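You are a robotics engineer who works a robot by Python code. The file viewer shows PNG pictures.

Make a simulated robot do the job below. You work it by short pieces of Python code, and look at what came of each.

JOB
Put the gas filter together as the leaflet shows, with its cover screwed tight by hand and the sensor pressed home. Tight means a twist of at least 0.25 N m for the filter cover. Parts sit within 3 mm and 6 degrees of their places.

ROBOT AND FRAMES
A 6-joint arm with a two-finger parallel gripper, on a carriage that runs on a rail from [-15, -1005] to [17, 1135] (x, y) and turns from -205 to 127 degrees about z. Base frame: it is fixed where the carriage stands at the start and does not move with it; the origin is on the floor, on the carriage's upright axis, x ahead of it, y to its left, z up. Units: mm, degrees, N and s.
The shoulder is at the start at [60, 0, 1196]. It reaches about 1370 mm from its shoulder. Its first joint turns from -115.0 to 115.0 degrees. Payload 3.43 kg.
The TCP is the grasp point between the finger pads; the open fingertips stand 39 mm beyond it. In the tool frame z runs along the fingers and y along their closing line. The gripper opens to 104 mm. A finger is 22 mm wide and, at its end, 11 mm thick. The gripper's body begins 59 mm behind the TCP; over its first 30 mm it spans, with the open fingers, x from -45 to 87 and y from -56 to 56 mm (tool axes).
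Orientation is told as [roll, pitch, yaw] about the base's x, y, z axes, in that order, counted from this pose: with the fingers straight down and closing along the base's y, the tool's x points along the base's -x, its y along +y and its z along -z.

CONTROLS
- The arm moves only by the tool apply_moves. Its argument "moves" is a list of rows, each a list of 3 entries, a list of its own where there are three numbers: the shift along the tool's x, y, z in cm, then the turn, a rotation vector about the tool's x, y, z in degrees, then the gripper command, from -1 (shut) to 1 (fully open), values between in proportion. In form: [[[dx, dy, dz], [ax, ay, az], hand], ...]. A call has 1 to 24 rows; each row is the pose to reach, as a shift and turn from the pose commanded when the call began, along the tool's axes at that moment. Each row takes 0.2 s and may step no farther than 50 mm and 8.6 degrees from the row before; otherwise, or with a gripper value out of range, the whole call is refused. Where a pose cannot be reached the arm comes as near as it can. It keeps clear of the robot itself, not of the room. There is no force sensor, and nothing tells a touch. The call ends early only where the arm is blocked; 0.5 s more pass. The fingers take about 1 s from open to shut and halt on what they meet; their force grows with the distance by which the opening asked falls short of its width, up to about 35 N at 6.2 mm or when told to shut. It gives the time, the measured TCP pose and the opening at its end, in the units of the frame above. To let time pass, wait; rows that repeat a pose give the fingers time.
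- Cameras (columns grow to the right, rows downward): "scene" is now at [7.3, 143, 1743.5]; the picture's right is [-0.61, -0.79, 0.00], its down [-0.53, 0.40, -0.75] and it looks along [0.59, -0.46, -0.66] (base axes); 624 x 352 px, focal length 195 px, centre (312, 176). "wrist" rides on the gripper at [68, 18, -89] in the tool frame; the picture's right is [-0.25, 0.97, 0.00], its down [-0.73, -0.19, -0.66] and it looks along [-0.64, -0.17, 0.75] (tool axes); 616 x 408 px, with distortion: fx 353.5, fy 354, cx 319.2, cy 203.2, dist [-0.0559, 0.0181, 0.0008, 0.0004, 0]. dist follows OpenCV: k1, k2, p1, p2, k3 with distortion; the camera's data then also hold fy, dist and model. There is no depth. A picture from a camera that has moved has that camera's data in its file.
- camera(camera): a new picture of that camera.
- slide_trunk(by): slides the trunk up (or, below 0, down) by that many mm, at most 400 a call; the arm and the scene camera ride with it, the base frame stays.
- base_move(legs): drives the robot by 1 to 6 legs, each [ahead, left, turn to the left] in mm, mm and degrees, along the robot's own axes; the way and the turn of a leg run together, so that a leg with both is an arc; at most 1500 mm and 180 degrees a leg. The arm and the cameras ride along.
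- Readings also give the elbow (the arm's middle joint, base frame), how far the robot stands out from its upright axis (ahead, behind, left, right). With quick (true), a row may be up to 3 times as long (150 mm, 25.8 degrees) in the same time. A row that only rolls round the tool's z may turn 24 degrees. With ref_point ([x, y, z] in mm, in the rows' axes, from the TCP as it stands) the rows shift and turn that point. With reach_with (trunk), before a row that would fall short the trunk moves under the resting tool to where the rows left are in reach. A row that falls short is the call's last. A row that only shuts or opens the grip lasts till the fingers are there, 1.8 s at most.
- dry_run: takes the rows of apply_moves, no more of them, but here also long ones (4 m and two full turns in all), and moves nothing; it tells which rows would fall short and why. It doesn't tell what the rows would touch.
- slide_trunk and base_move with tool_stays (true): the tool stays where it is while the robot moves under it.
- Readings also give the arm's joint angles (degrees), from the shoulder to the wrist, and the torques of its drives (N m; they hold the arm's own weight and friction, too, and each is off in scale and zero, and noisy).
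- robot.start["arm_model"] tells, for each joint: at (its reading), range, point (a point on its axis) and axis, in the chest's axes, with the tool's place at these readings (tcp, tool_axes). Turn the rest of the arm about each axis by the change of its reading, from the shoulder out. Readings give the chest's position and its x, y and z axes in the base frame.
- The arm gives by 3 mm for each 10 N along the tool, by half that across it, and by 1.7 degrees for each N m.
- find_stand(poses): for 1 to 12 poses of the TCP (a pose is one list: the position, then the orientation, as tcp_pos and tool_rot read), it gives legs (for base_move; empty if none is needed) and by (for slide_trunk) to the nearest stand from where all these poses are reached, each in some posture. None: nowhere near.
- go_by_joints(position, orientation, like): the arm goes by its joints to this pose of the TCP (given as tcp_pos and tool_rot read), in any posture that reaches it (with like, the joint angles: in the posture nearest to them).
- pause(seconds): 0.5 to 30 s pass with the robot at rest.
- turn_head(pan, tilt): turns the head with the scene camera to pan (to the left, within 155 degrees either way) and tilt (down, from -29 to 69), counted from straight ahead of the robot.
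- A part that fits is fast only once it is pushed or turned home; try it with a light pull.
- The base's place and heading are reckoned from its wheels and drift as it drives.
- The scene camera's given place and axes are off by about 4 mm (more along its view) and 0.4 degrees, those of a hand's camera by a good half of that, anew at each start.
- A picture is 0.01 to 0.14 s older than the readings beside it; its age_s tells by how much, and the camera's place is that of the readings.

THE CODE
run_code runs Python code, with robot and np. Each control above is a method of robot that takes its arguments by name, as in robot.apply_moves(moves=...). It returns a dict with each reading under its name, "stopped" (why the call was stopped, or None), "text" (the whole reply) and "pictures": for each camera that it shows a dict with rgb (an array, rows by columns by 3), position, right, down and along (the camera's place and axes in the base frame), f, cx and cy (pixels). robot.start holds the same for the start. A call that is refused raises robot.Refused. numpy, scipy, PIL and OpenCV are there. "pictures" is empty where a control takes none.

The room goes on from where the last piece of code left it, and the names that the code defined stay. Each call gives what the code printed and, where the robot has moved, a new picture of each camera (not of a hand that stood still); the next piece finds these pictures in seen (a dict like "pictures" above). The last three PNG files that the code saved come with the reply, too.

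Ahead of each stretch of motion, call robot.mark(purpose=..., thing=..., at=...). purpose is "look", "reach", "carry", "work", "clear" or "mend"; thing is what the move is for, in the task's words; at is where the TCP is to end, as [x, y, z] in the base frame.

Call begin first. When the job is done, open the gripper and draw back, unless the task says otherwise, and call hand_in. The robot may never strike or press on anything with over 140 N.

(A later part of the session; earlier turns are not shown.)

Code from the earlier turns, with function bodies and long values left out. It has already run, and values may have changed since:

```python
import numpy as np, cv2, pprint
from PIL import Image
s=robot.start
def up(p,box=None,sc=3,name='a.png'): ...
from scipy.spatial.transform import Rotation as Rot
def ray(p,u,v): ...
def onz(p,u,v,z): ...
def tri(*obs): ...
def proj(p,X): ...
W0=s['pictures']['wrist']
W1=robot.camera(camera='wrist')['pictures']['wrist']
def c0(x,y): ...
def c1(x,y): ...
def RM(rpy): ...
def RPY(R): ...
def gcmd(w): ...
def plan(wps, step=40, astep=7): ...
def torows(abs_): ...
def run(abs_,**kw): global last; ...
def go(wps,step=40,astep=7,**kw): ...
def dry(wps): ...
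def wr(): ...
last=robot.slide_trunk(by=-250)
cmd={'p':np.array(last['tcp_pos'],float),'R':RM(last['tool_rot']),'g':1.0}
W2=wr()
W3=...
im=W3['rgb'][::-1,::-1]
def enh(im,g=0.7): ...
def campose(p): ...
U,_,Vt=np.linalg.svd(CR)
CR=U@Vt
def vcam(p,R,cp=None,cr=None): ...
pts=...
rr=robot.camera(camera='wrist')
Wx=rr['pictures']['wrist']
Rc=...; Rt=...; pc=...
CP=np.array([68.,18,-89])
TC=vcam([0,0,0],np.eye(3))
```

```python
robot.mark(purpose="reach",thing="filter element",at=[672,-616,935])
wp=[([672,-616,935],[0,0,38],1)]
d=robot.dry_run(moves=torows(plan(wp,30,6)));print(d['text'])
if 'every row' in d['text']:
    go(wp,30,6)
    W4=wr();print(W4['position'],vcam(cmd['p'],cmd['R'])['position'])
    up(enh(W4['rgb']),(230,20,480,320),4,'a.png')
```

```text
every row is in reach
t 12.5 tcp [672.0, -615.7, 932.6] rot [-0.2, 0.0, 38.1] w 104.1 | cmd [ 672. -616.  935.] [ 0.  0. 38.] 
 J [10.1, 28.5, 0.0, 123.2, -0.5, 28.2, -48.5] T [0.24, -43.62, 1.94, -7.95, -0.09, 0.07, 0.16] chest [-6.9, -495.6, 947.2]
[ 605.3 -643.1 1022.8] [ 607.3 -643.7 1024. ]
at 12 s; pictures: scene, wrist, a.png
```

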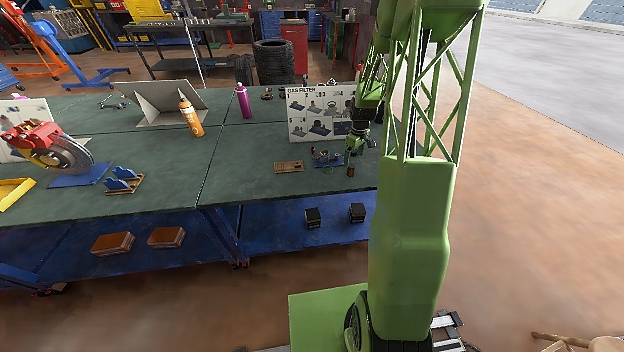

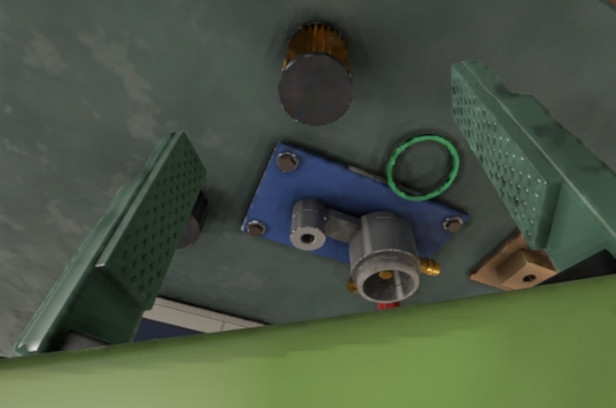

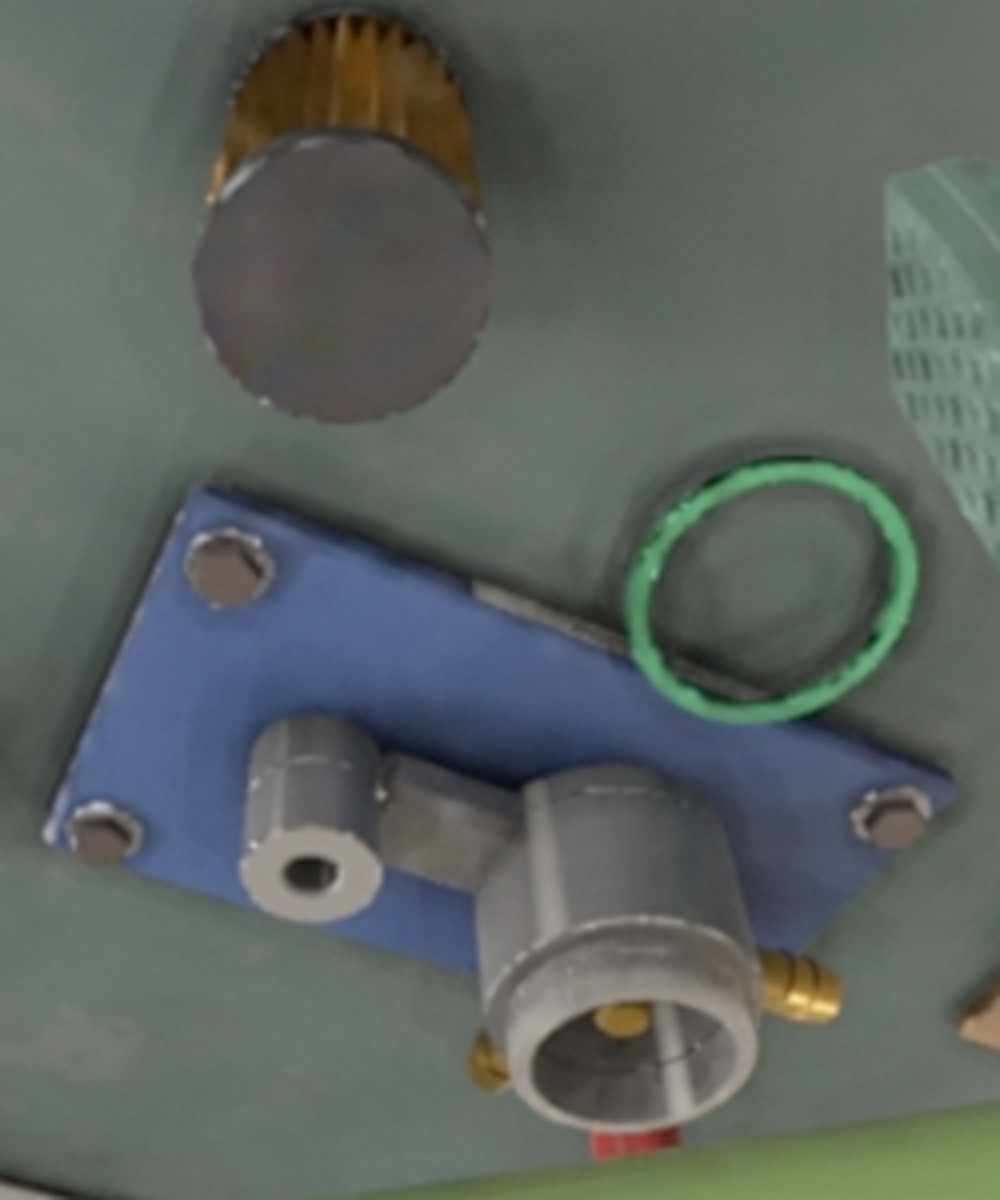

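```python
def crop(x0,y0,sc): return lambda x,y:(x0+(x+.5)/sc-.5,y0+(y+.5)/sc-.5)
k1=crop(310,110,7);k2=crop(325,210,7);k4=crop(230,20,4)
P=dict(
 bnr=[(W1,*k1(350,445)),(W2,*k2(338,415)),(W4,*k4(226,574))],
 bfr=[(W1,*k1(421,631)),(W2,*k2(424,606)),(W4,*k4(101,840))],
 bnl=[(W1,*k1(854,296)),(W2,*k2(1035,257)),(W4,*k4(896,825))],
 port=[(W1,*k1(507,568)),(W2,*k2(550,591)),(W4,*k4(311,873))],
 spig=[(W1,*k1(740,527)),(W2,*k2(871,571)),(W4,*k4(623,1018))],
 eltop=[(W1,*k1(241,346)),(W2,*k2(203,394)),(W4,*k4(343,280))],
 rim=[(W1,*k1(742,549)),(W4,*k4(633,1056))],
 ring=[(W1,*k1(638,245)),(W2,*k2(741,193)),(W4,*k4(773,591))])
for k,v in P.items(): print(k,tri(*v))
def circ(c,r,n=72,nrm=(0,0,1)):
    nrm=np.array(nrm,float);nrm/=np.linalg.norm(nrm);a=np.cross(nrm,[0,1,0]);a/=np.linalg.norm(a);b=np.cross(nrm,a)
    t=np.linspace(0,2*np.pi,n,endpoint=False);return np.array(c)+r*(np.outer(np.cos(t),a)+np.outer(np.sin(t),b))
def show(p,box,sc,name,curves=(),g=0.7):
    im=enh(p['rgb'],g)[box[1]:box[3],box[0]:box[2]]
    im=cv2.resize(np.ascontiguousarray(im),None,fx=sc,fy=sc,interpolation=cv2.INTER_CUBIC)
    cols=[(255,0,0),(255,255,0),(0,255,255),(255,0,255),(0,255,0),(255,128,0)]
    for i,c in enumerate(curves):
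        c=np.atleast_2d(c);uv=proj(p,c) if c.shape[1]==3 else c
        for u,v in uv:
            cv2.circle(im,(int(round((u-box[0]+.5)*sc-.5)),int(round((v-box[1]+.5)*sc-.5))),1 if len(uv)>4 else 3,cols[i%6],-1)
    Image.fromarray(im).save(name)
show(W4,(335,195,455,315),9,'a.png');show(W4,(370,115,480,215),9,'b.png')
```

```text
bnr (array([ 750.7, -607.2,  808.2]), [0.8, 0.9, 0.5])
bfr (array([ 825.7, -608.5,  810. ]), [0.5, 1.2, 0.7])
bnl (array([ 750.8, -458.3,  813.1]), [0.5, 0.8, 0.3])
port (array([ 788.3, -573.9,  838.6]), [0.7, 1.2, 0.7])
spig (array([ 788.7, -507.6,  851.2]), [0.8, 0.9, 0.5])
eltop (array([ 671.8, -616.4,  858.6]), [0.3, 1.5, 1.7])
rim (array([ 786.5, -508.9,  862. ]), [0.0, 0.0])
ring (array([ 715.8, -511.2,  806.1]), [0.4, 1.1, 1.2])
at 12 s; pictures: a.png, b.png
```

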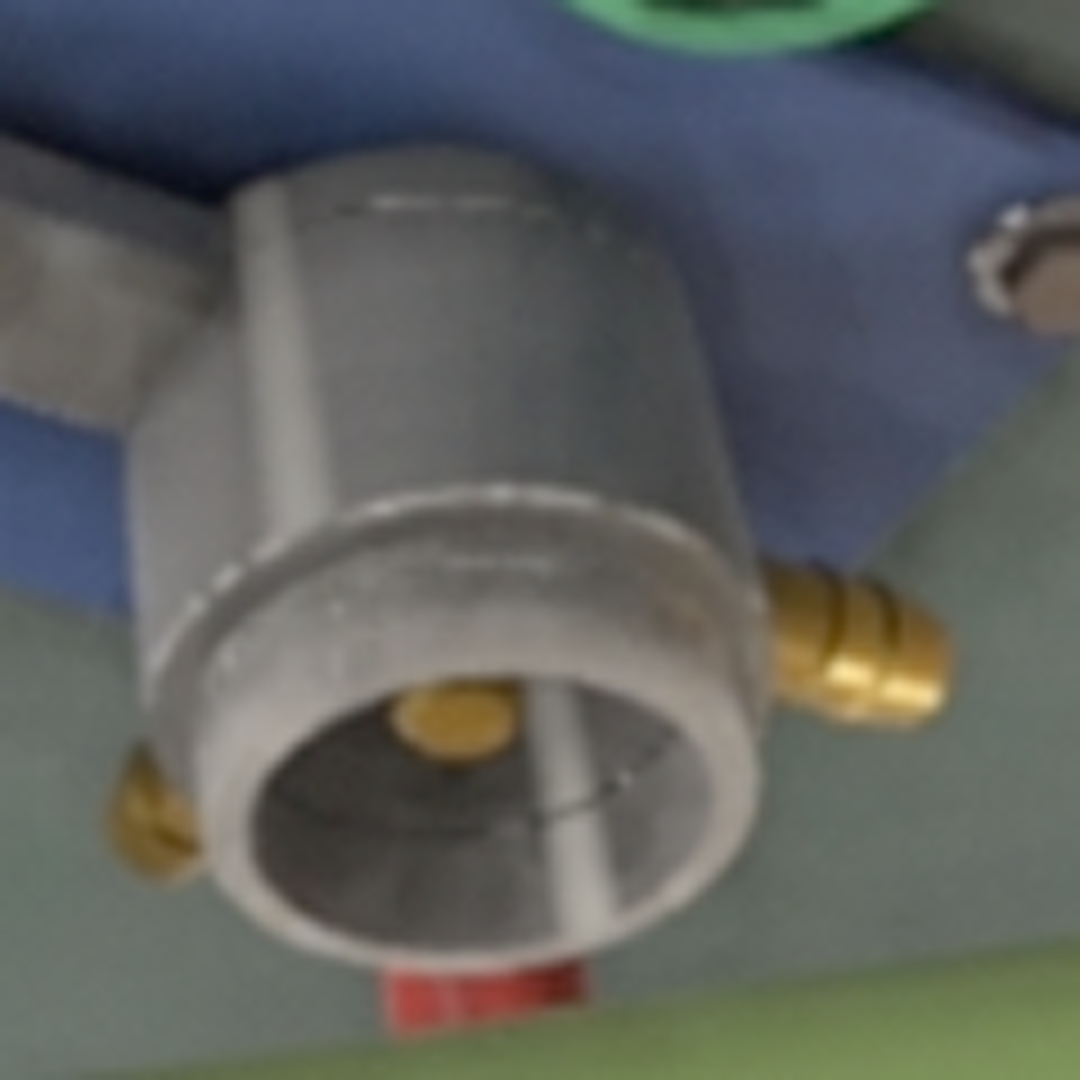

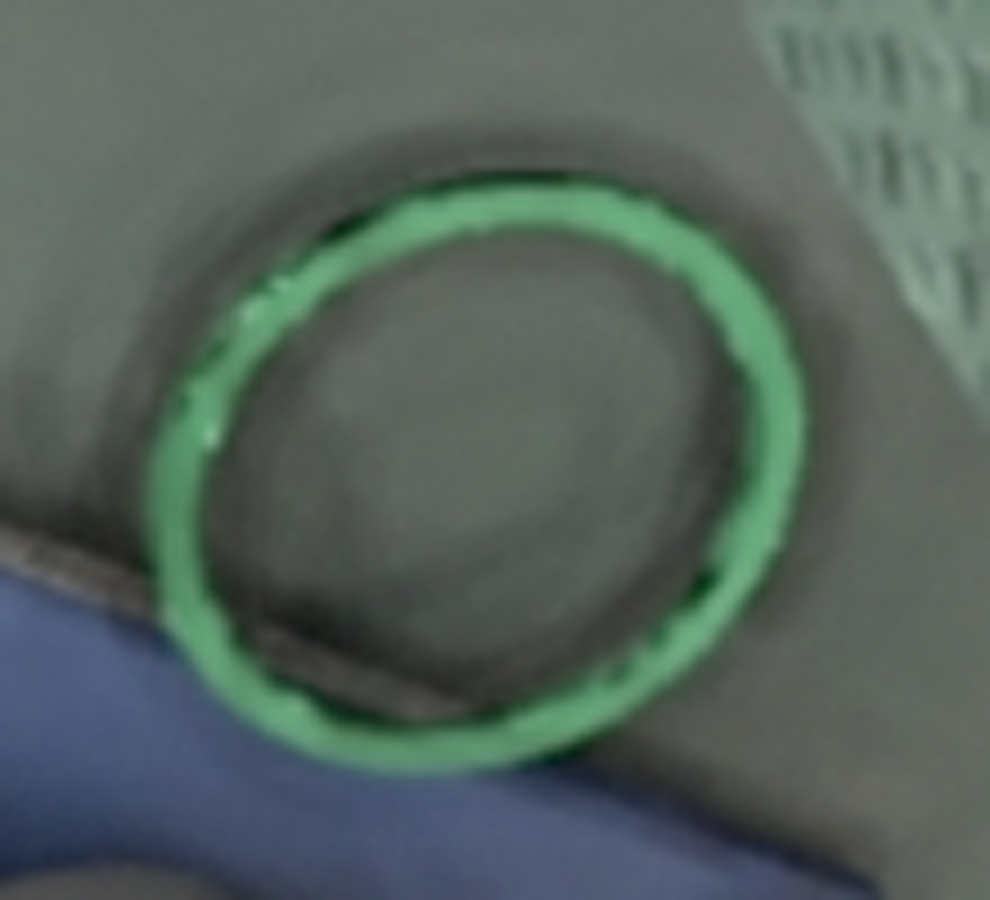

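```python
from scipy.optimize import least_squares
from scipy.ndimage import map_coordinates, gaussian_filter
def polyd(uv,poly):
    a=poly;b=np.roll(poly,-1,0);ab=b-a
    d=uv[:,None,:]-a[None];t=np.clip((d*ab).sum(-1)/(ab*ab).sum(-1),0,1)
    e=d-t[...,None]*ab;dist=np.linalg.norm(e,axis=-1);i=dist.argmin(1);k=np.arange(len(uv))
    sg=np.sign(ab[i,0]*e[k,i,1]-ab[i,1]*e[k,i,0]);return dist[k,i]*sg
def greenline(p,c,r,nrm=(0,0,1),half=6,n=48):
    im=p['rgb'].astype(float);gch=im[...,1]-0.5*(im[...,0]+im[...,2])
    gch=(im[...,1]-im[...,0])/(im.sum(-1)+60)
    uv=proj(p,circ(c,r,n,nrm));tg=np.roll(uv,-1,0)-np.roll(uv,1,0);nn=np.stack([tg[:,1],-tg[:,0]],1);nn/=np.linalg.norm(nn,axis=1)[:,None]
    ss=np.arange(-half,half+.01,.25);out=[]
    for q,m in zip(uv,nn):
        pr=map_coordinates(gch,[q[1]+ss*m[1],q[0]+ss*m[0]],order=1)
        if pr.max()<0.09: continue
        w=np.clip(pr-(0.5*pr.max()+0.015),0,None);out.append(q+m*(w*ss).sum()/w.sum())
    return np.array(out)
def edges(p,c,r,nrm=(0,0,1),half=2.5,n=48,sign=0,minc=4,keep=None,ch=None):
    im=p['rgb'].astype(float);im=im.mean(-1) if ch is None else im@np.array(ch,float)
    X=circ(c,r,n,nrm);uv=proj(p,X);tg=np.roll(uv,-1,0)-np.roll(uv,1,0);nn=np.stack([tg[:,1],-tg[:,0]],1);nn/=np.linalg.norm(nn,axis=1)[:,None]
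    if (nn*(uv-uv.mean(0))).sum()<0: nn=-nn
    ss=np.arange(-half,half+.01,.1);out=[]
    for q,m in zip(uv,nn):
        if keep is not None and not keep(q): continue
        f=lambda o:sum(map_coordinates(im,[q[1]+(ss+o)*m[1]+k*m[0],q[0]+(ss+o)*m[0]-k*m[1]],order=1) for k in(-1,0,1))/3
        gr=f(.8)-f(-.8);gr=np.abs(gr) if sign==0 else gr*sign
        i=gr.argmax()
        if gr[i]>minc and 0<i<len(ss)-1: out.append(q+m*ss[i])
    return np.array(out).reshape(-1,2)
rg={id(v):greenline(v,[716,-511,806],22.5,half=h) for v,h in[(W1,4),(W2,5),(W4,7)]}
for v in (W1,W2,W4):
    f=lambda x:polyd(rg[id(v)],proj(v,circ([x[0],x[1],806],x[2],72,(x[3],x[4],1))))
    o=least_squares(f,[716,-511,22.5,0,0],loss='soft_l1',f_scale=.4);print(np.array2string(o.x,precision=3),np.std(o.fun))
ka=crop(335,195,9)
bore4=np.array([ka(*q) for q in [(250,830),(268,775),(320,722),(400,683),(520,668),(610,680),(680,722),(713,790),(690,858),(630,912),(560,942),(460,953),(360,935),(285,892)]])
sh4=np.array([ka(*q) for q in [(155,680),(195,607),(228,575),(275,545),(350,515),(430,497),(505,492),(590,502),(680,530),(740,585)]])
out4=np.array([ka(*q) for q in [(196,800),(205,860),(245,912),(320,957),(450,978),(600,950),(700,885),(755,800)]])
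for nm,e,z in [('bore',bore4,864),('shoulder',sh4,852),('outer',out4,864)]:
    # axis fixed on the spigot line
    o=least_squares(lambda x:polyd(e,proj(W4,circ([788.5,x[0],x[1]],x[2]))),[-508,z,18]);print(nm,o.x,np.std(o.fun))
e=edges(W4,[671.8,-616.4,858.6],15.3,half=4)
o=least_squares(lambda x:polyd(e,proj(W4,circ([x[0],x[1],858.6],x[2]))),[672,-616,15],loss='soft_l1',f_scale=.4);print('el',o.x,np.std(o.fun))
show(W4,(265,10,365,135),8,'a.png',[circ([o.x[0],o.x[1],858.6],o.x[2]),circ([o.x[0],o.x[1],801],o.x[2]),e])
```

```text
[ 716.433 -511.869   24.803   -1.484    0.048] 0.1978282516620262
[ 715.431 -510.946   25.031  -26.493   -0.558] 0.2721422126763692
[ 714.648 -514.086   25.026   -1.645   -2.399] 0.23711100480673994
bore [-507.4  861.8   19.6] 0.36946954542405397
shoulder [-507.9  849.3   26.7] 0.13289710563867532
outer [-508.2  862.    23.4] 0.36061477310182466
el [ 672.2 -616.6   17.4] 0.3375734018208681
at 12 s; pictures: a.png
```

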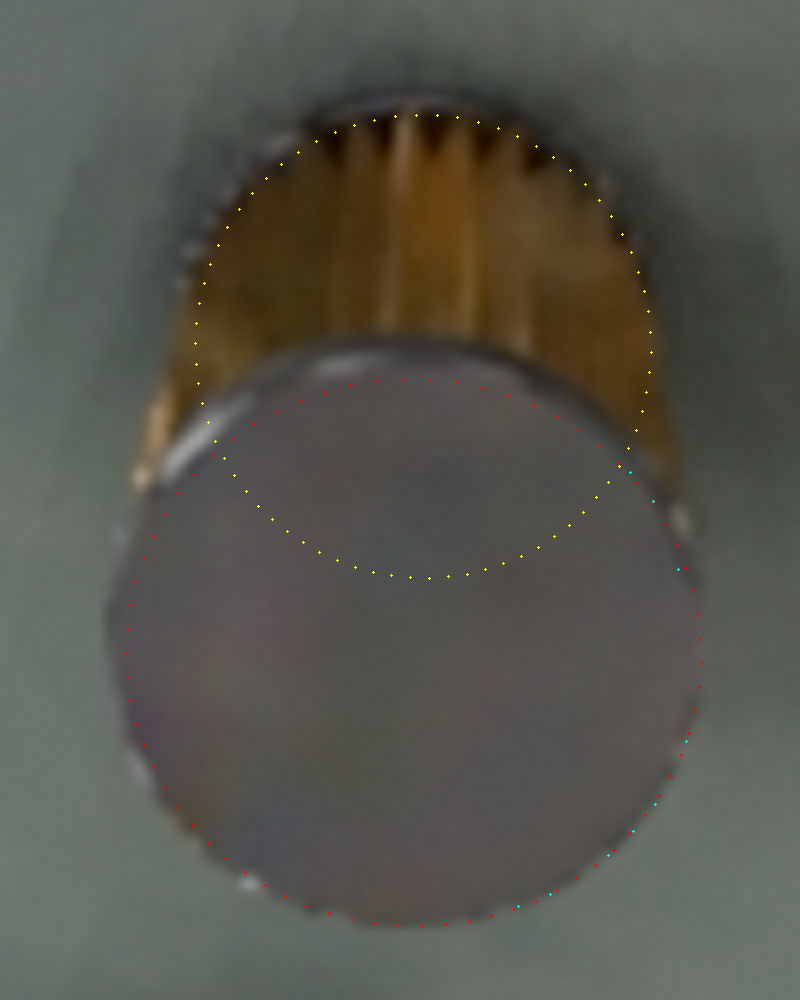

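```python
views={'W1':W1,'W2':W2,'W4':W4,'W3':W3,'W0':W0}
def adjcam(p,m,v):
    pc,Rc=campose(p);Rt=Rc@CR.T
    dR=Rot.from_rotvec(np.radians(v[3:])).as_matrix()@Rt@Rot.from_rotvec(np.radians(m[3:])).as_matrix()@CR
    q=dict(p);q['position']=pc+Rt@m[:3]+v[:3];q['right'],q['down'],q['along']=dR.T;return q
def pcirc(c,r,nrm=(0,0,1)):
    return circ(c,r,90,nrm)
par=dict(bnr=[750.7,-607.2,810],bfr=[825.7,-608.5,810],bnl=[750.8,-458.3,810],bfl=[825.4,-459.6,810],zb=[810.],port=[788.3,-573.9,838.6],ax=[788.5,-507.7],zsp=[851.],zrim=[862.],zsh=[849.3],rb=[19.6],rn=[23.4],rs=[26.7],el=[672,-616.4,858.6],rel=[18.],zt=[800.],ring=[715.8,-511.2,806.],rr=[25.],rnrm=[-0.1,0.0])
obs=[]  # (view, kind, func(par)->3D pts, uv, sigma)
def opt(v,f,uv,sg=.5): obs.append((v,'p',f,np.array(uv,float),sg))
def oc(v,f,uv,sg=.4): obs.append((v,'c',f,np.array(uv,float),sg*max(1,np.sqrt(len(uv)/10))))
nm={id(v):k for k,v in views.items()}
for k in('bnr','bfr','bnl'):
    for v,u,w in P[k]: opt(nm[id(v)],lambda q,k=k:[q[k][0],q[k][1],q['zb'][0]],(u,w),.6)
for v,u,w in P['port']: opt(nm[id(v)],lambda q:q['port'],(u,w),.35)
for v,u,w in P['spig']: opt(nm[id(v)],lambda q:[*q['ax'],q['zsp'][0]],(u,w),.45)
for v,u,w in P['eltop'][:2]: opt(nm[id(v)],lambda q:q['el'],(u,w),.5)
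opt('W0',lambda q:[q['bnl'][0],q['bnl'][1],q['zb'][0]],c0(487,349)[1:],1.);opt('W0',lambda q:[*q['ax'],q['zsp'][0]],c0(406,520)[1:],1.)
f_bore=lambda q:pcirc([*q['ax'],q['zrim'][0]],q['rb'][0]);f_neck=lambda q:pcirc([*q['ax'],q['zrim'][0]],q['rn'][0]);f_sh=lambda q:pcirc([*q['ax'],q['zsh'][0]],q['rs'][0])
f_el=lambda q:pcirc(q['el'],q['rel'][0]);f_elb=lambda q:pcirc([*q['el'][:2],q['zt'][0]],q['rel'][0]);f_ring=lambda q:pcirc(q['ring'],q['rr'][0],(*q['rnrm'],1))
oc('W4',f_bore,bore4);oc('W4',f_neck,out4);oc('W4',f_sh,sh4)
kb=crop(265,10,8)
oc('W4',f_el,[kb(*q) for q in[(106,620),(115,720),(165,820),(250,890),(410,927),(560,885),(655,805),(702,650),(690,560),(350,368),(200,445),(520,380)]])
oc('W4',f_elb,[kb(*q) for q in[(410,92),(330,107),(480,100),(225,190),(610,180)]],.7)
oc('W2',f_elb,[k2(*q) for q in[(185,108),(140,118),(235,120)]],.7)
oc('W2',f_el,[k2(*q) for q in[(107,395),(130,432),(200,455),(265,430),(298,385),(200,336)]],.6)
for k in('W1','W2','W4'): oc(k,f_ring,rg[id(views[k])],.25)
vprior={'W0':np.array([4,4,1.5,.15,.15,.5])}
mount=np.zeros(6);vadj={};extra=[]
def bundle(verbose=True):
    global mount
    ks=list(par);vs=sorted({o[0] for o in obs})
    x0=np.concatenate([mount]+[vadj.get(v,np.zeros(6)) for v in vs]+[np.array(par[k],float) for k in ks]);x00=x0.copy()
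    def unpack(x):
        m=x[:6];va={v:x[6+6*i:12+6*i] for i,v in enumerate(vs)};i=6+6*len(vs);q={}
        for k in ks: n=len(par[k]);q[k]=x[i:i+n];i+=n
        return m,va,q
    def res(x,det=False):
        m,va,q=unpack(x);cams={v:adjcam(views[v],m,va[v]) for v in vs};q['_cams']=cams;q['_m']=m;q['_va']=va
        out=[m/np.array([2,2,2,.25,.25,.25])]+[va[v]/vprior.get(v,np.array([.7,.7,.7,.1,.1,.1])) for v in vs]+[(x-x00)[6+6*len(vs):]/200]
        out+=[np.atleast_1d(e(q)) for e in extra]
        for v,kind,f,uv,sg in obs:
            c=cams[v];e=(proj(c,f(q))[0]-uv) if kind=='p' else polyd(uv,proj(c,f(q)))
            if det and np.sqrt((e**2).mean())>.7: print('  res',v,kind,uv.reshape(-1,2)[0],np.sqrt((e**2).mean()).round(2))
            out.append(e/sg)
        return np.concatenate(out)
    o=least_squares(res,x0,loss='soft_l1',f_scale=2.,x_scale='jac',diff_step=None,max_nfev=40)
    m,va,q=unpack(o.x);mount=m.copy();vadj.update({k:v.copy() for k,v in va.items()})
    sd=np.sqrt(np.diag(np.linalg.inv(o.jac.T@o.jac)));ms,_,qs=unpack(sd)
    for k in ks: par[k]=q[k].copy()
    if verbose:
        f2=lambda a:np.array2string(np.array(a),precision=2)
        res(o.x,True);print('mount',f2(m),f2(ms))
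        for v in vs: print(v,f2(va[v]),end='; ')
        print()
        for k in ks: print(k,f2(q[k]),'+-',f2(qs[k]))
def AC(v): return adjcam(views[v],mount,vadj.get(v,np.zeros(6)))
del par['bfl']
bundle()
```

```text
mount [-1.    0.24 -0.    0.19 -0.05  0.05] [1.7  1.68 2.   0.16 0.13 0.2 ]
W0 [ 0.73 -0.53  0.11 -0.02 -0.02  0.02]; W1 [-0.15  0.22  0.05  0.03  0.03  0.04]; W2 [ 0.2  -0.35  0.15 -0.02 -0.01 -0.06]; W4 [-0.08  0.14 -0.22 -0.01 -0.04  0.01]; 
bnr [ 747.8  -608.16  810.  ] +- [  1.97   1.86 200.  ]
bfr [ 822.35 -609.31  810.  ] +- [  2.32   1.97 200.  ]
bnl [ 750.89 -459.89  810.  ] +- [  1.9    1.78 200.  ]
zb [814.39] +- [2.69]
port [ 786.28 -575.24  841.8 ] +- [2.21 1.83 2.72]
ax [ 787.04 -509.41] +- [1.98 1.77]
zsp [853.95] +- [2.55]
zrim [864.35] +- [2.48]
zsh [851.86] +- [2.52]
rb [19.33] +- [0.19]
rn [23.11] +- [0.24]
rs [26.31] +- [0.35]
el [ 672.14 -617.15  861.07] +- [1.72 1.77 2.48]
rel [17.86] +- [0.15]
zt [802.9] +- [2.77]
ring [ 715.92 -513.23  808.75] +- [1.66 1.63 2.51]
rr [24.86] +- [0.14]
rnrm [-0.16  0.  ] +- [0.01 0.01]
at 12 s; pictures: none, as the robot has not moved
```

```python
def tcp_of(v):
    c=AC(v);pc,Rc=campose(c)
    Rt=Rc@CR.T@Rot.from_rotvec(np.radians(mount[3:])).as_matrix().T
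    return pc-Rt@(CP+mount[:3]),Rt
p4,R4=tcp_of('W4');print(p4,RPY(R4))
off=np.array([-0.8,0.5,-1.7])
robot.mark(purpose="reach",thing="filter element",at=[672,-617,892])
go([(np.array([672.1,-617.1,892.5])-off,None,gcmd(56),4)])
W5=wr();views['W5']=W5;print(W5['position'],vcam(cmd['p'],cmd['R'])['position'])
show(W5,(200,20,460,230),5,'a.png',[f_el(par)])
```

```text
[ 670.1 -615.9  933.6] [-0.4  0.1 38. ]
t 13.6 tcp [674.1, -617.3, 892.3] rot [-0.1, 0.1, 38.1] w 56.3 | cmd [ 672.9 -617.6  894.2] [ 0.  0. 38.] 
 J [10.2, 31.8, 0.0, 124.2, -0.6, 24.0, -48.5] T [-0.5, -45.15, 2.32, -7.24, 0.11, 0.01, 0.2] chest [-6.9, -495.6, 947.2]
[ 609.7 -645.   982.7] [ 608.2 -645.3  983.2]
at 14 s; pictures: scene, wrist, a.png
```

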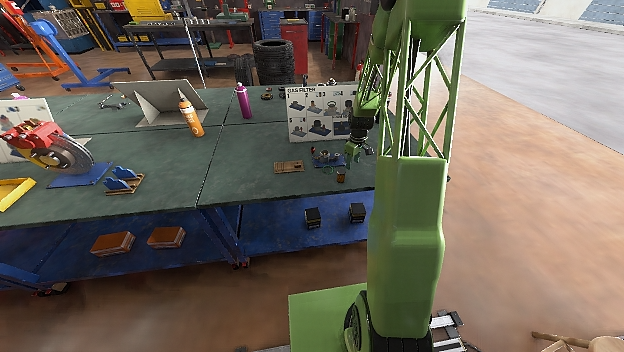

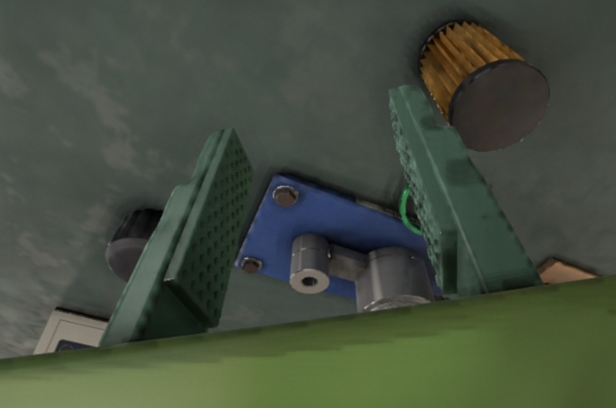

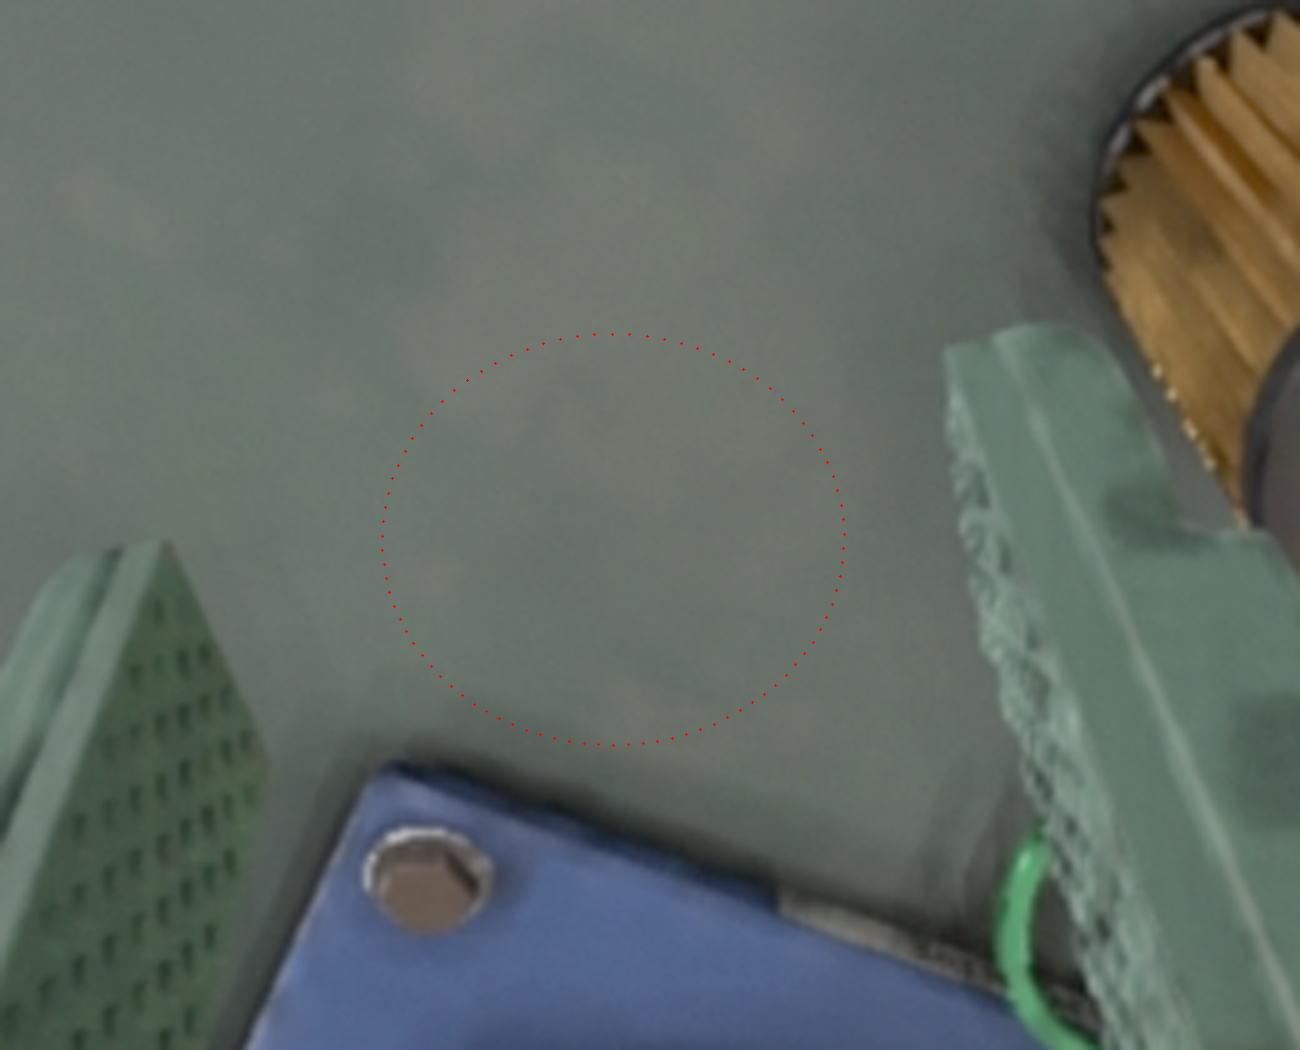

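```python
W5b=wr();print(np.abs(W5b['rgb'].astype(int)-W5['rgb']).mean())
print(onz(W5,500,105,861),onz(W5,455,57,803))
show(W5,(400,5,570,165),7,'a.png')
show(W5,(220,160,450,320),6,'b.png',[f_bore(par),f_sh(par),f_ring(par),[par['port']],[[*par['bnr'][:2],par['zb'][0]]]])
show(W5,(90,190,180,295),8,'c.png')
```

```text
2.483498323571853
[ 635.4 -561.1  861. ] [ 636.7 -559.9  803. ]
at 14 s; pictures: a.png, b.png, c.png
```

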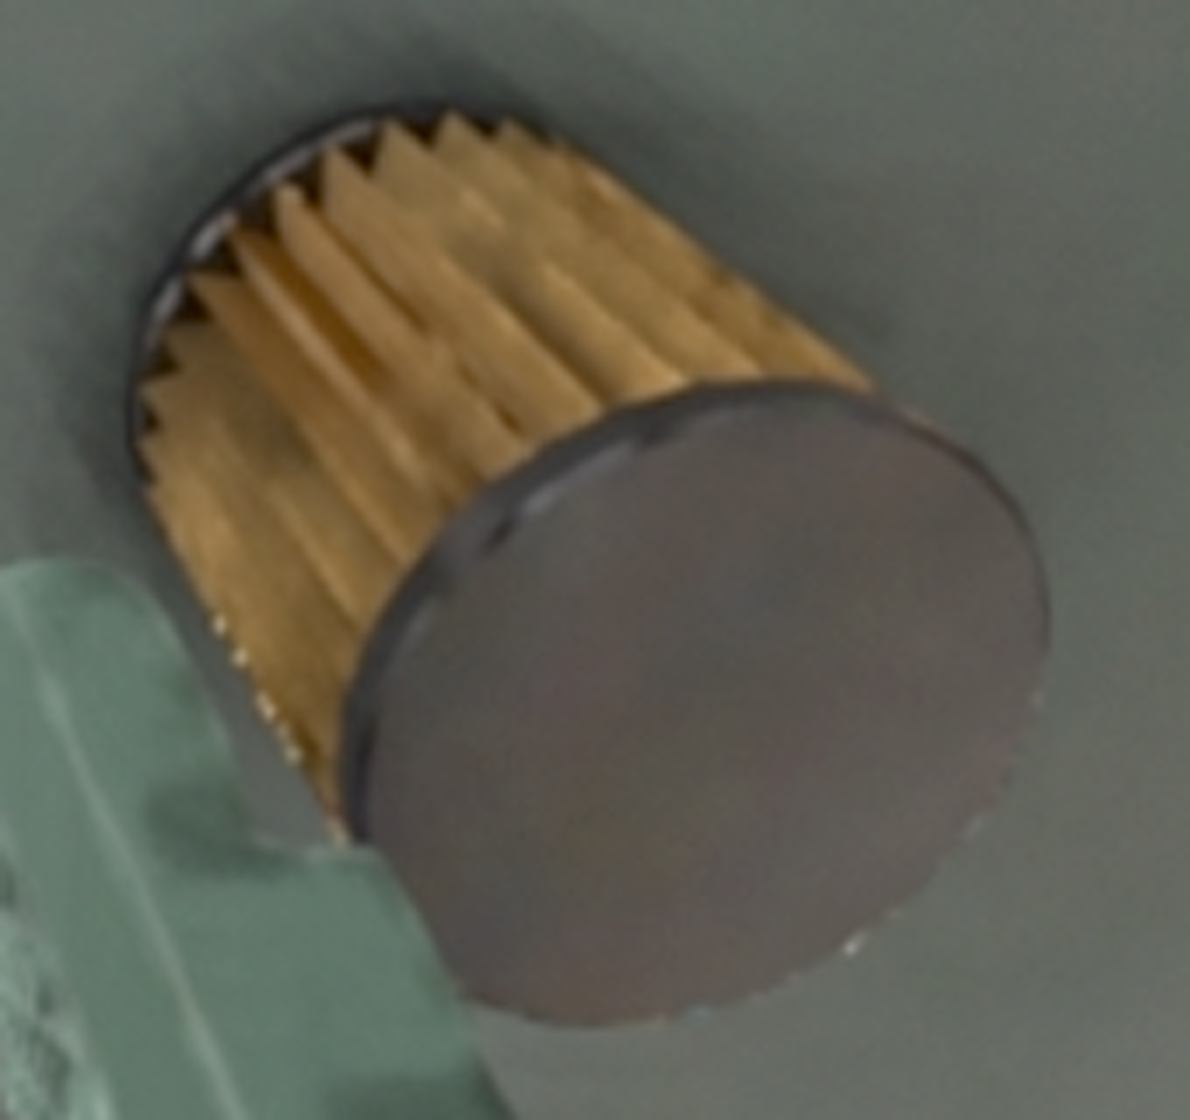

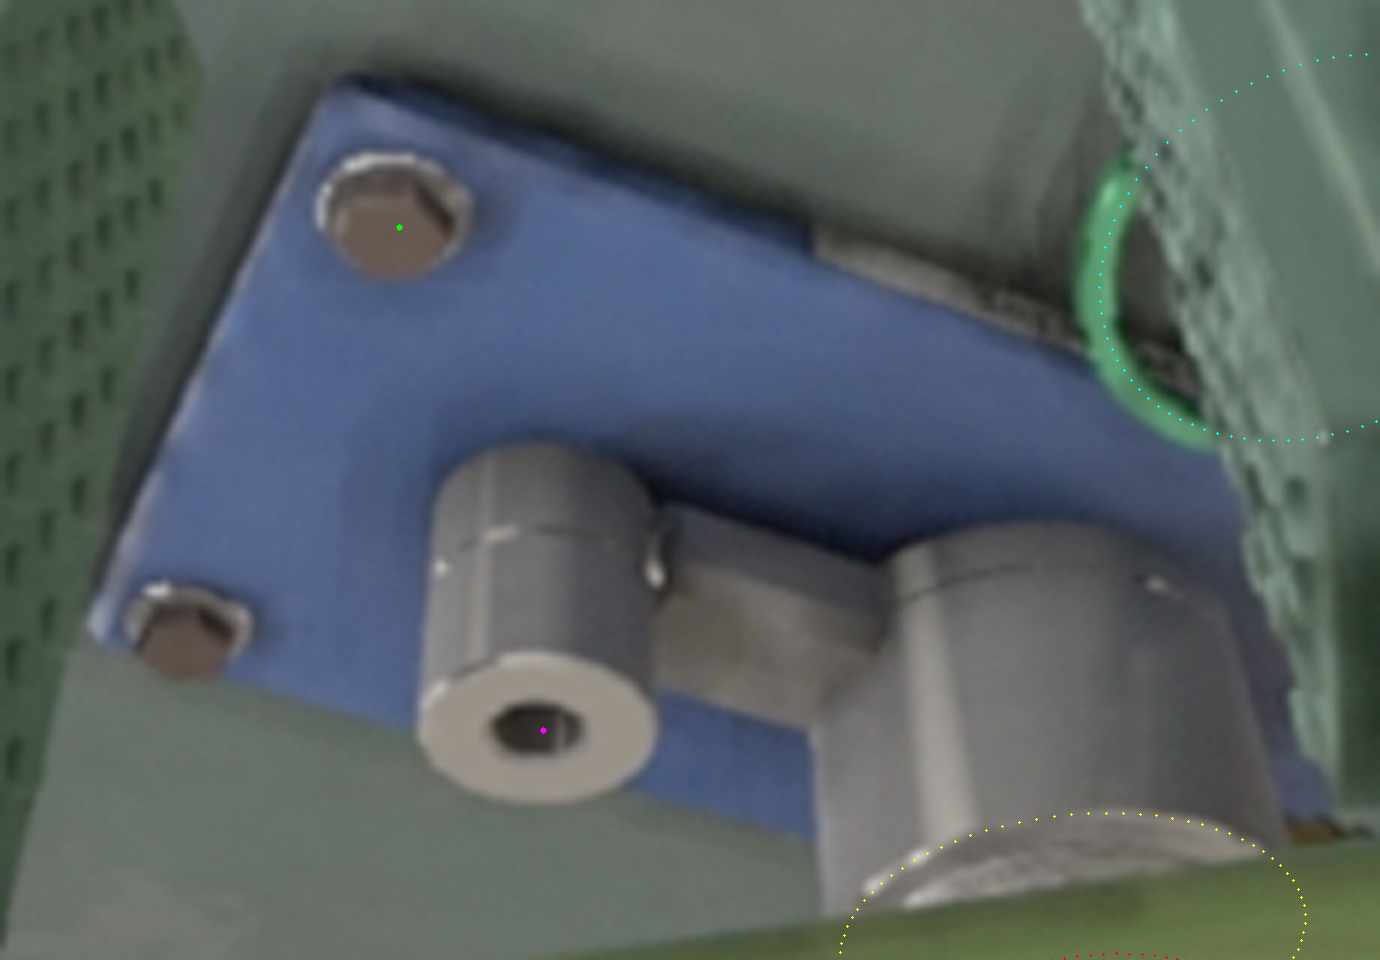

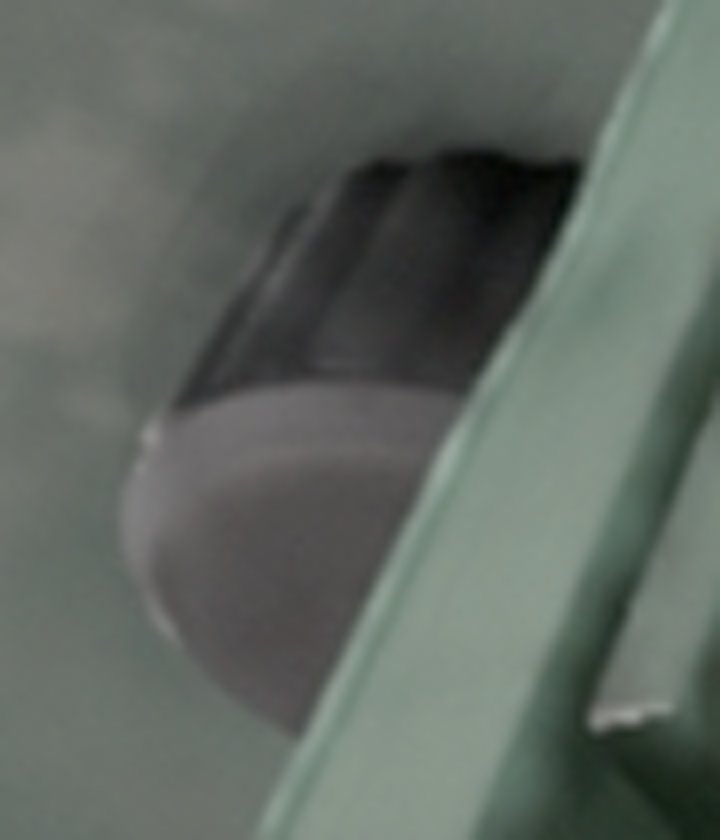

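```python
views['T']=vcam([0,0,0],np.eye(3));vprior['T']=np.ones(6)*1e-3
par.update(fa=[11.],fd=[1.],fz=[39.],el2=[635.5,-561.])
extra+= [lambda q:(q['fa']-11)/.7,lambda q:(q['fz']-39)/.5,lambda q:(q['fd']-1)/2]
def fc(sx,sy,w): return lambda q:[sx*q['fa'][0],sy*(w/2+q['fd'][0]),q['fz'][0]]
for (sx,sy,w),uv in [((1,1,104.1),(450.8,63.5)),((-1,1,104.1),(451.8,117)),((1,-1,104.1),(183.9,130.5)),((-1,-1,104.1),(206.4,172.2)),((1,1,56.3),(388.6,89.2)),((1,-1,56.3),(232.8,127.6)),((-1,-1,56.3),(253.6,171.6))]:
    opt('T',fc(sx,sy,w),uv,.5)
print(proj(views['T'],[[11,29,39],[11,-29,39],[-11,-29,39]]))
k5=crop(400,5,7);k5b=crop(220,160,6)
f_el2=lambda q:pcirc([*q['el2'],q['el'][2]],q['rel'][0]);f_el2b=lambda q:pcirc([*q['el2'],q['zt'][0]],q['rel'][0])
oc('W5',f_el2,[k5(*q) for q in[(1050,630),(1020,510),(940,435),(1020,760),(935,875),(855,945),(700,1013),(580,1027),(480,1003),(372,790),(400,660),(510,530),(650,443)]],.5)
oc('W5',f_el2b,[k5(*q) for q in[(125,420),(145,300),(230,185),(330,120),(420,97),(490,108)]],.6)
opt('W5',lambda q:q['port'],k5b(538,728),.35)
for k,uv in[('bnr',(390,236)),('bfr',(183,647))]: opt('W5',lambda q,k=k:[q[k][0],q[k][1],q['zb'][0]],k5b(*uv),.6)
oc('W5',f_sh,[k5b(*q) for q in[(870,885),(915,858),(1000,828),(1100,815),(1200,828),(1250,848)]])
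oc('W5',f_ring,[k5b(*q) for q in[(1120,180),(1100,240),(1097,300),(1110,360),(1150,408),(1195,432)]])
bundle()
for v in('W4','W5'): p,R=tcp_of(v);print(p,RPY(R))
```

```text
[[385.6  84. ]
 [240.9 119.3]
 [260.3 163.3]]
  res W2 p [372.9 268.9] 0.75
  res W2 c [351. 225.] 0.72
  res T p [450.8  63.5] 2.09
  res T p [183.9 130.5] 2.53
  res T p [206.4 172.2] 0.96
  res T p [388.6  89.2] 5.36
  res T p [232.8 127.6] 4.96
  res T p [253.6 171.6] 6.44
mount [ 2.14  2.59 -5.53  0.1  -0.06  0.52] [0.61 0.43 1.14 0.12 0.11 0.17]
T [ 0.  0. -0. -0.  0.  0.]; W0 [ 2.58 -1.28  0.37 -0.05 -0.06  0.17]; W1 [-0.15  0.04  0.07 -0.01  0.03  0.02]; W2 [ 0.15 -0.55  0.26 -0.05 -0.   -0.07]; W4 [ 0.56  0.3  -0.06 -0.03 -0.04 -0.01]; W5 [-0.66  0.22 -0.36  0.09  0.06  0.  ]; 
bnr [ 745.03 -608.92  810.  ] +- [  1.31   0.75 200.  ]
bfr [ 819.22 -610.56  810.  ] +- [  1.72   0.92 200.  ]
bnl [ 749.04 -460.63  810.  ] +- [  1.34   1.17 200.  ]
zb [820.11] +- [1.77]
port [ 783.91 -576.16  846.7 ] +- [1.57 0.88 1.74]
ax [ 785.16 -510.38] +- [1.34 1.02]
zsp [859.31] +- [1.61]
zrim [869.74] +- [1.53]
zsh [857.29] +- [1.55]
rb [19.38] +- [0.18]
rn [23.16] +- [0.22]
rs [26.44] +- [0.31]
el [ 668.96 -617.41  866.91] +- [0.96 0.57 1.52]
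rel [17.82] +- [0.13]
zt [807.37] +- [1.89]
ring [ 713.8  -513.61  814.12] +- [0.96 0.79 1.51]
rr [24.89] +- [0.11]
rnrm [-0.16 -0.  ] +- [0.01 0.01]
fa [10.98] +- [0.27]
fd [4.28] +- [0.38]
fz [39.21] +- [0.51]
el2 [ 634.04 -559.32] +- [0.83 0.8 ]
[ 670.8 -615.8  933.7] [-0.4  0.1 38. ]
[ 673.6 -617.4  893.2] [-0.2  0.2 38.1]
at 14 s; pictures: none, as the robot has not moved
```

```python
T=views['T']
def onx(p,u,v,x):
    o,d=ray(p,u,v); return o+d*(x-o[0])/d[0]
for (sx,sy,w),uv in [((1,1,104.1),(450.8,63.5)),((-1,1,104.1),(451.8,117)),((1,-1,104.1),(183.9,130.5)),((-1,-1,104.1),(206.4,172.2)),((1,1,56.3),(388.6,89.2)),((1,-1,56.3),(232.8,127.6)),((-1,-1,56.3),(253.6,171.6))]:
    print(sx,sy,w,onx(T,*uv,11*sx))
show(W5,(80,70,580,370),2,'a.png');show(W4,(0,50,616,370),2,'b.png')
```

```text
1 1 104.1 [11.  54.2 43.5]
-1 1 104.1 [-11.   53.8  42.3]
1 -1 104.1 [ 11.  -55.5  42.2]
-1 -1 104.1 [-11.  -55.7  41.7]
1 1 56.3 [11.  29.3 34. ]
1 -1 56.3 [ 11.  -31.4  33.4]
-1 -1 56.3 [-11.  -31.3  33.6]
at 14 s; pictures: a.png, b.png
```

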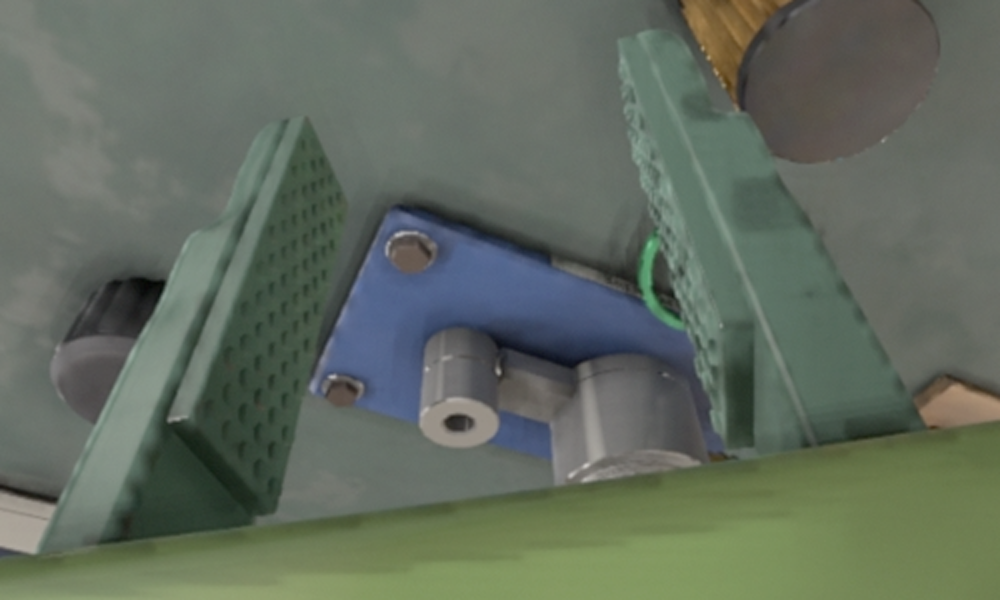

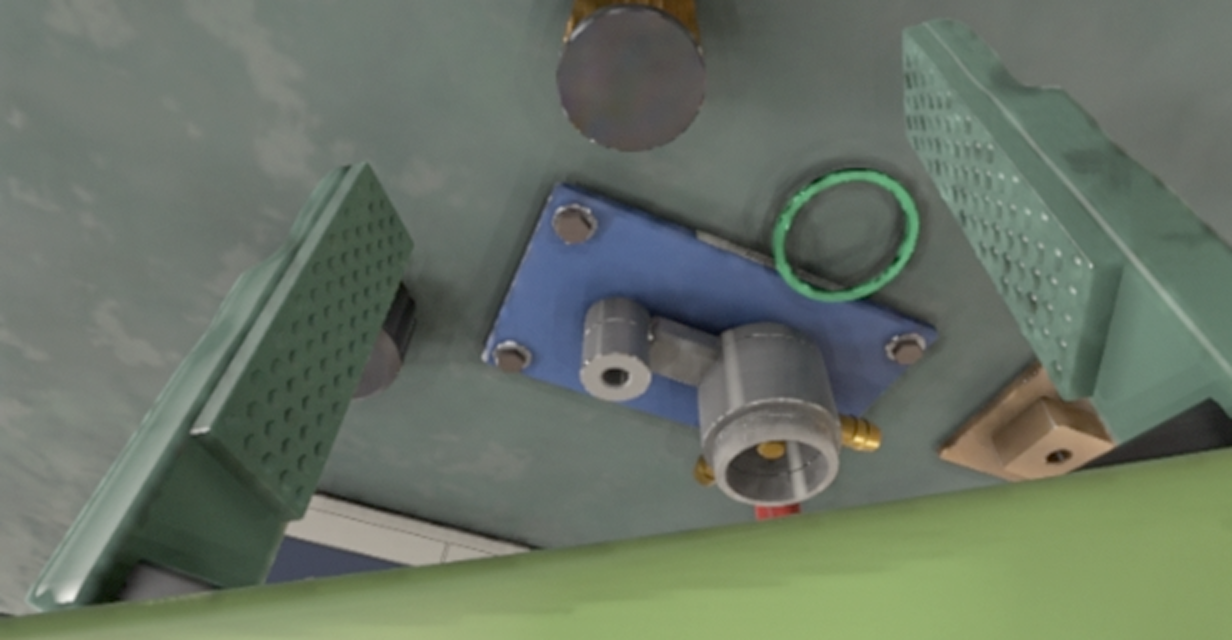

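```python
def tiles(items,name,sc=10,h=14):
    ims=[]
    for p,u,v in items:
        u=int(round(u));v=int(round(v))
        im=enh(p['rgb'],.6)[v-h:v+h,u-h:u+h].astype(float);lo,hi=np.percentile(im,[1,99]);im=np.clip((im-lo)/(hi-lo)*235+10,0,255).astype(np.uint8)
        im=cv2.resize(im,None,fx=sc,fy=sc,interpolation=cv2.INTER_CUBIC)
        c=int((h+.5)*sc)
        for k in range(-10,11,2):
            cv2.circle(im,(c+k*sc,c),1,(255,0,0),-1);cv2.circle(im,(c,c+k*sc),1,(255,0,0),-1)
        cv2.putText(im,f'{u},{v}',(3,14),0,.5,(255,255,0),1);ims.append(im)
    while len(ims)%4: ims.append(np.zeros_like(ims[0]))
    Image.fromarray(np.vstack([np.hstack(ims[i:i+4]) for i in range(0,len(ims),4)])).save(name)
tiles([(W4,451,64),(W4,452,117),(W4,184,131),(W4,206,172),(W4,546,184),(W4,531,248),(W4,104,266),(W4,151,308),(W5,389,89),(W5,233,128),(W5,254,172),(W5,441,231),(W5,443,294),(W5,172,280),(W5,218,326),(W2,546,184)],'a.png')
```

```text
at 14 s; pictures: a.png
```

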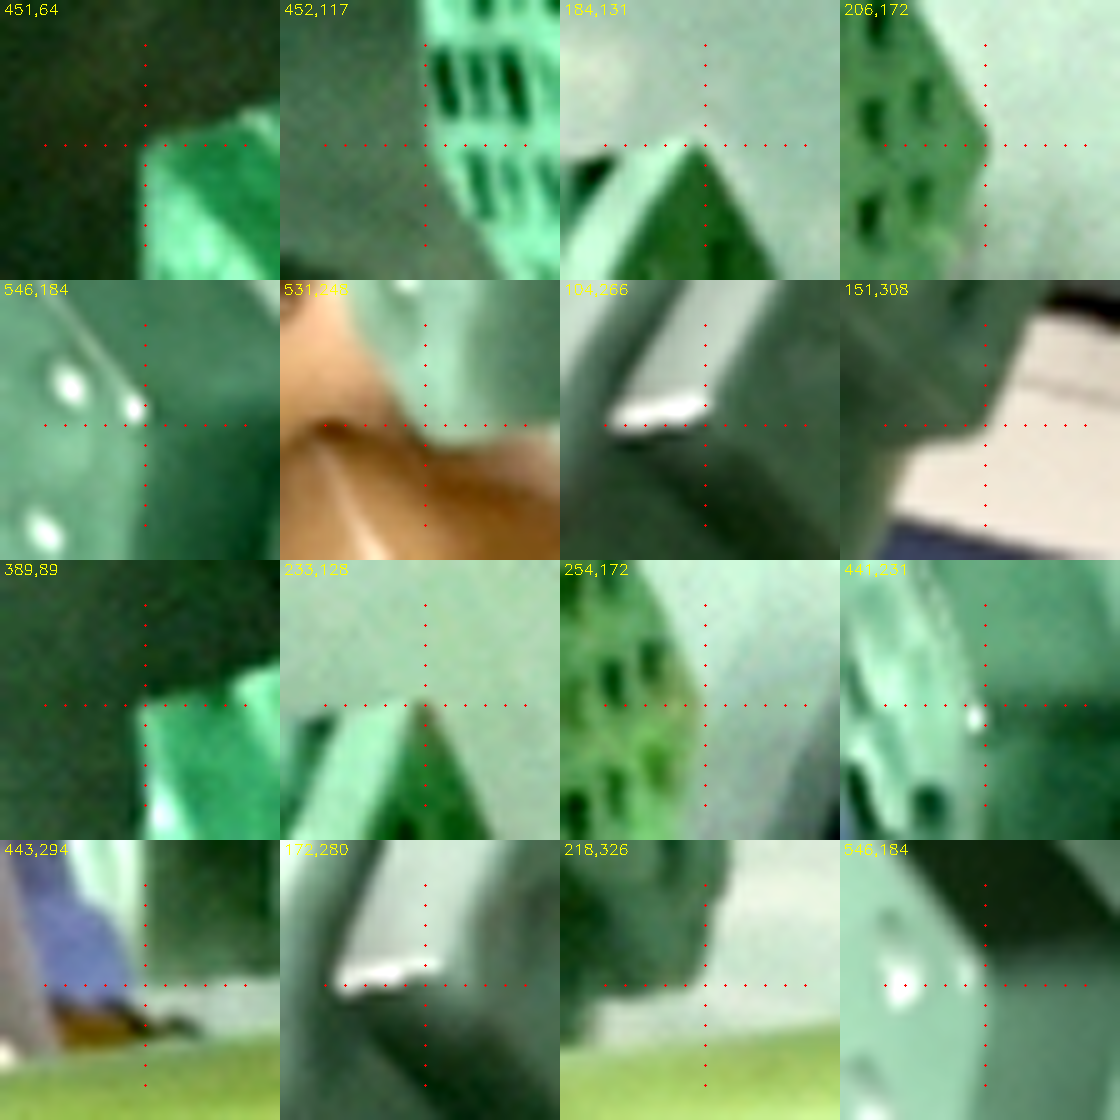

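```python
obs[:]=[o for o in obs if o[0]!='T']
par.update(fk=[.364],fL=[50.]);mount=np.zeros(6)
def fc(sx,sy,w,top=0): return lambda q:[sx*q['fa'][0],sy*(w/2+q['fd'][0]),q['fz'][0]-(104.1-w)/2*q['fk'][0]-top*q['fL'][0]]
for a,uv in [((1,1,104.1),(450.4,63.7)),((-1,1,104.1),(452,117)),((1,-1,104.1),(183.3,130.2)),((-1,-1,104.1),(206.6,172.3)),
  ((1,1,104.1,1),(545.3,182.3)),((-1,1,104.1,1),(531.2,250)),((1,-1,104.1,1),(104.3,264.3)),((-1,-1,104.1,1),(150.6,308.7)),
  ((1,1,56.3),(388.1,89)),((1,-1,56.3),(232.7,127.3)),((-1,-1,56.3),(253.7,172)),((1,1,56.3,1),(440.1,232.2)),((-1,1,56.3,1),(441.9,294.3)),((1,-1,56.3,1),(173.2,278.2)),((-1,-1,56.3,1),(217.1,326.2))]:
    opt('T',fc(*a),uv,.5)
bundle()
for v in('W4','W5'): p,R=tcp_of(v);print(p,RPY(R))
```

```text
res W2 p [372.9 268.9] 0.76
  res W2 c [351. 225.] 0.81
  res T p [173.2 278.2] 1.27
mount [-2.43  1.02  0.44  0.15  0.12  0.16] [0.27 0.2  0.68 0.06 0.08 0.07]
T [-0. -0.  0.  0.  0.  0.]; W0 [ 1.74 -1.08  0.27 -0.04 -0.04  0.09]; W1 [ 0.09  0.28  0.15  0.04 -0.03  0.06]; W2 [ 0.35 -0.18  0.42 -0.03 -0.04 -0.01]; W4 [ 0.3  -0.01 -0.24 -0.02 -0.04 -0.01]; W5 [-0.93 -0.05 -0.39  0.08  0.08 -0.01]; 
bnr [ 748.56 -607.33  810.  ] +- [  1.21   0.64 200.  ]
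bfr [ 822.5  -608.52  810.  ] +- [  1.64   0.72 200.  ]
bnl [ 751.41 -459.44  810.  ] +- [  1.25   1.06 200.  ]
zb [813.83] +- [1.5]
port [ 786.87 -574.43  840.58] +- [1.49 0.71 1.47]
ax [ 787.77 -508.79] +- [1.26 0.86]
zsp [852.96] +- [1.31]
zrim [863.36] +- [1.21]
zsh [851.04] +- [1.25]
rb [19.29] +- [0.18]
rn [23.07] +- [0.22]
rs [26.41] +- [0.32]
el [ 672.55 -616.25  861.07] +- [0.81 0.52 1.22]
rel [17.75] +- [0.13]
zt [801.23] +- [1.61]
ring [ 716.6  -512.51  807.97] +- [0.87 0.69 1.21]
rr [24.83] +- [0.11]
rnrm [-0.16 -0.  ] +- [0.01 0.01]
fa [10.9] +- [0.07]
fd [1.29] +- [0.17]
fz [38.97] +- [0.49]
el2 [ 637.41 -558.53] +- [0.71 0.74]
fk [0.36] +- [0.]
fL [69.84] +- [0.32]
[ 670.5 -616.   933.5] [-0.4  0.1 38. ]
[ 673.3 -617.7  893.1] [-0.2  0.2 38. ]
at 14 s; pictures: none, as the robot has not moved
```

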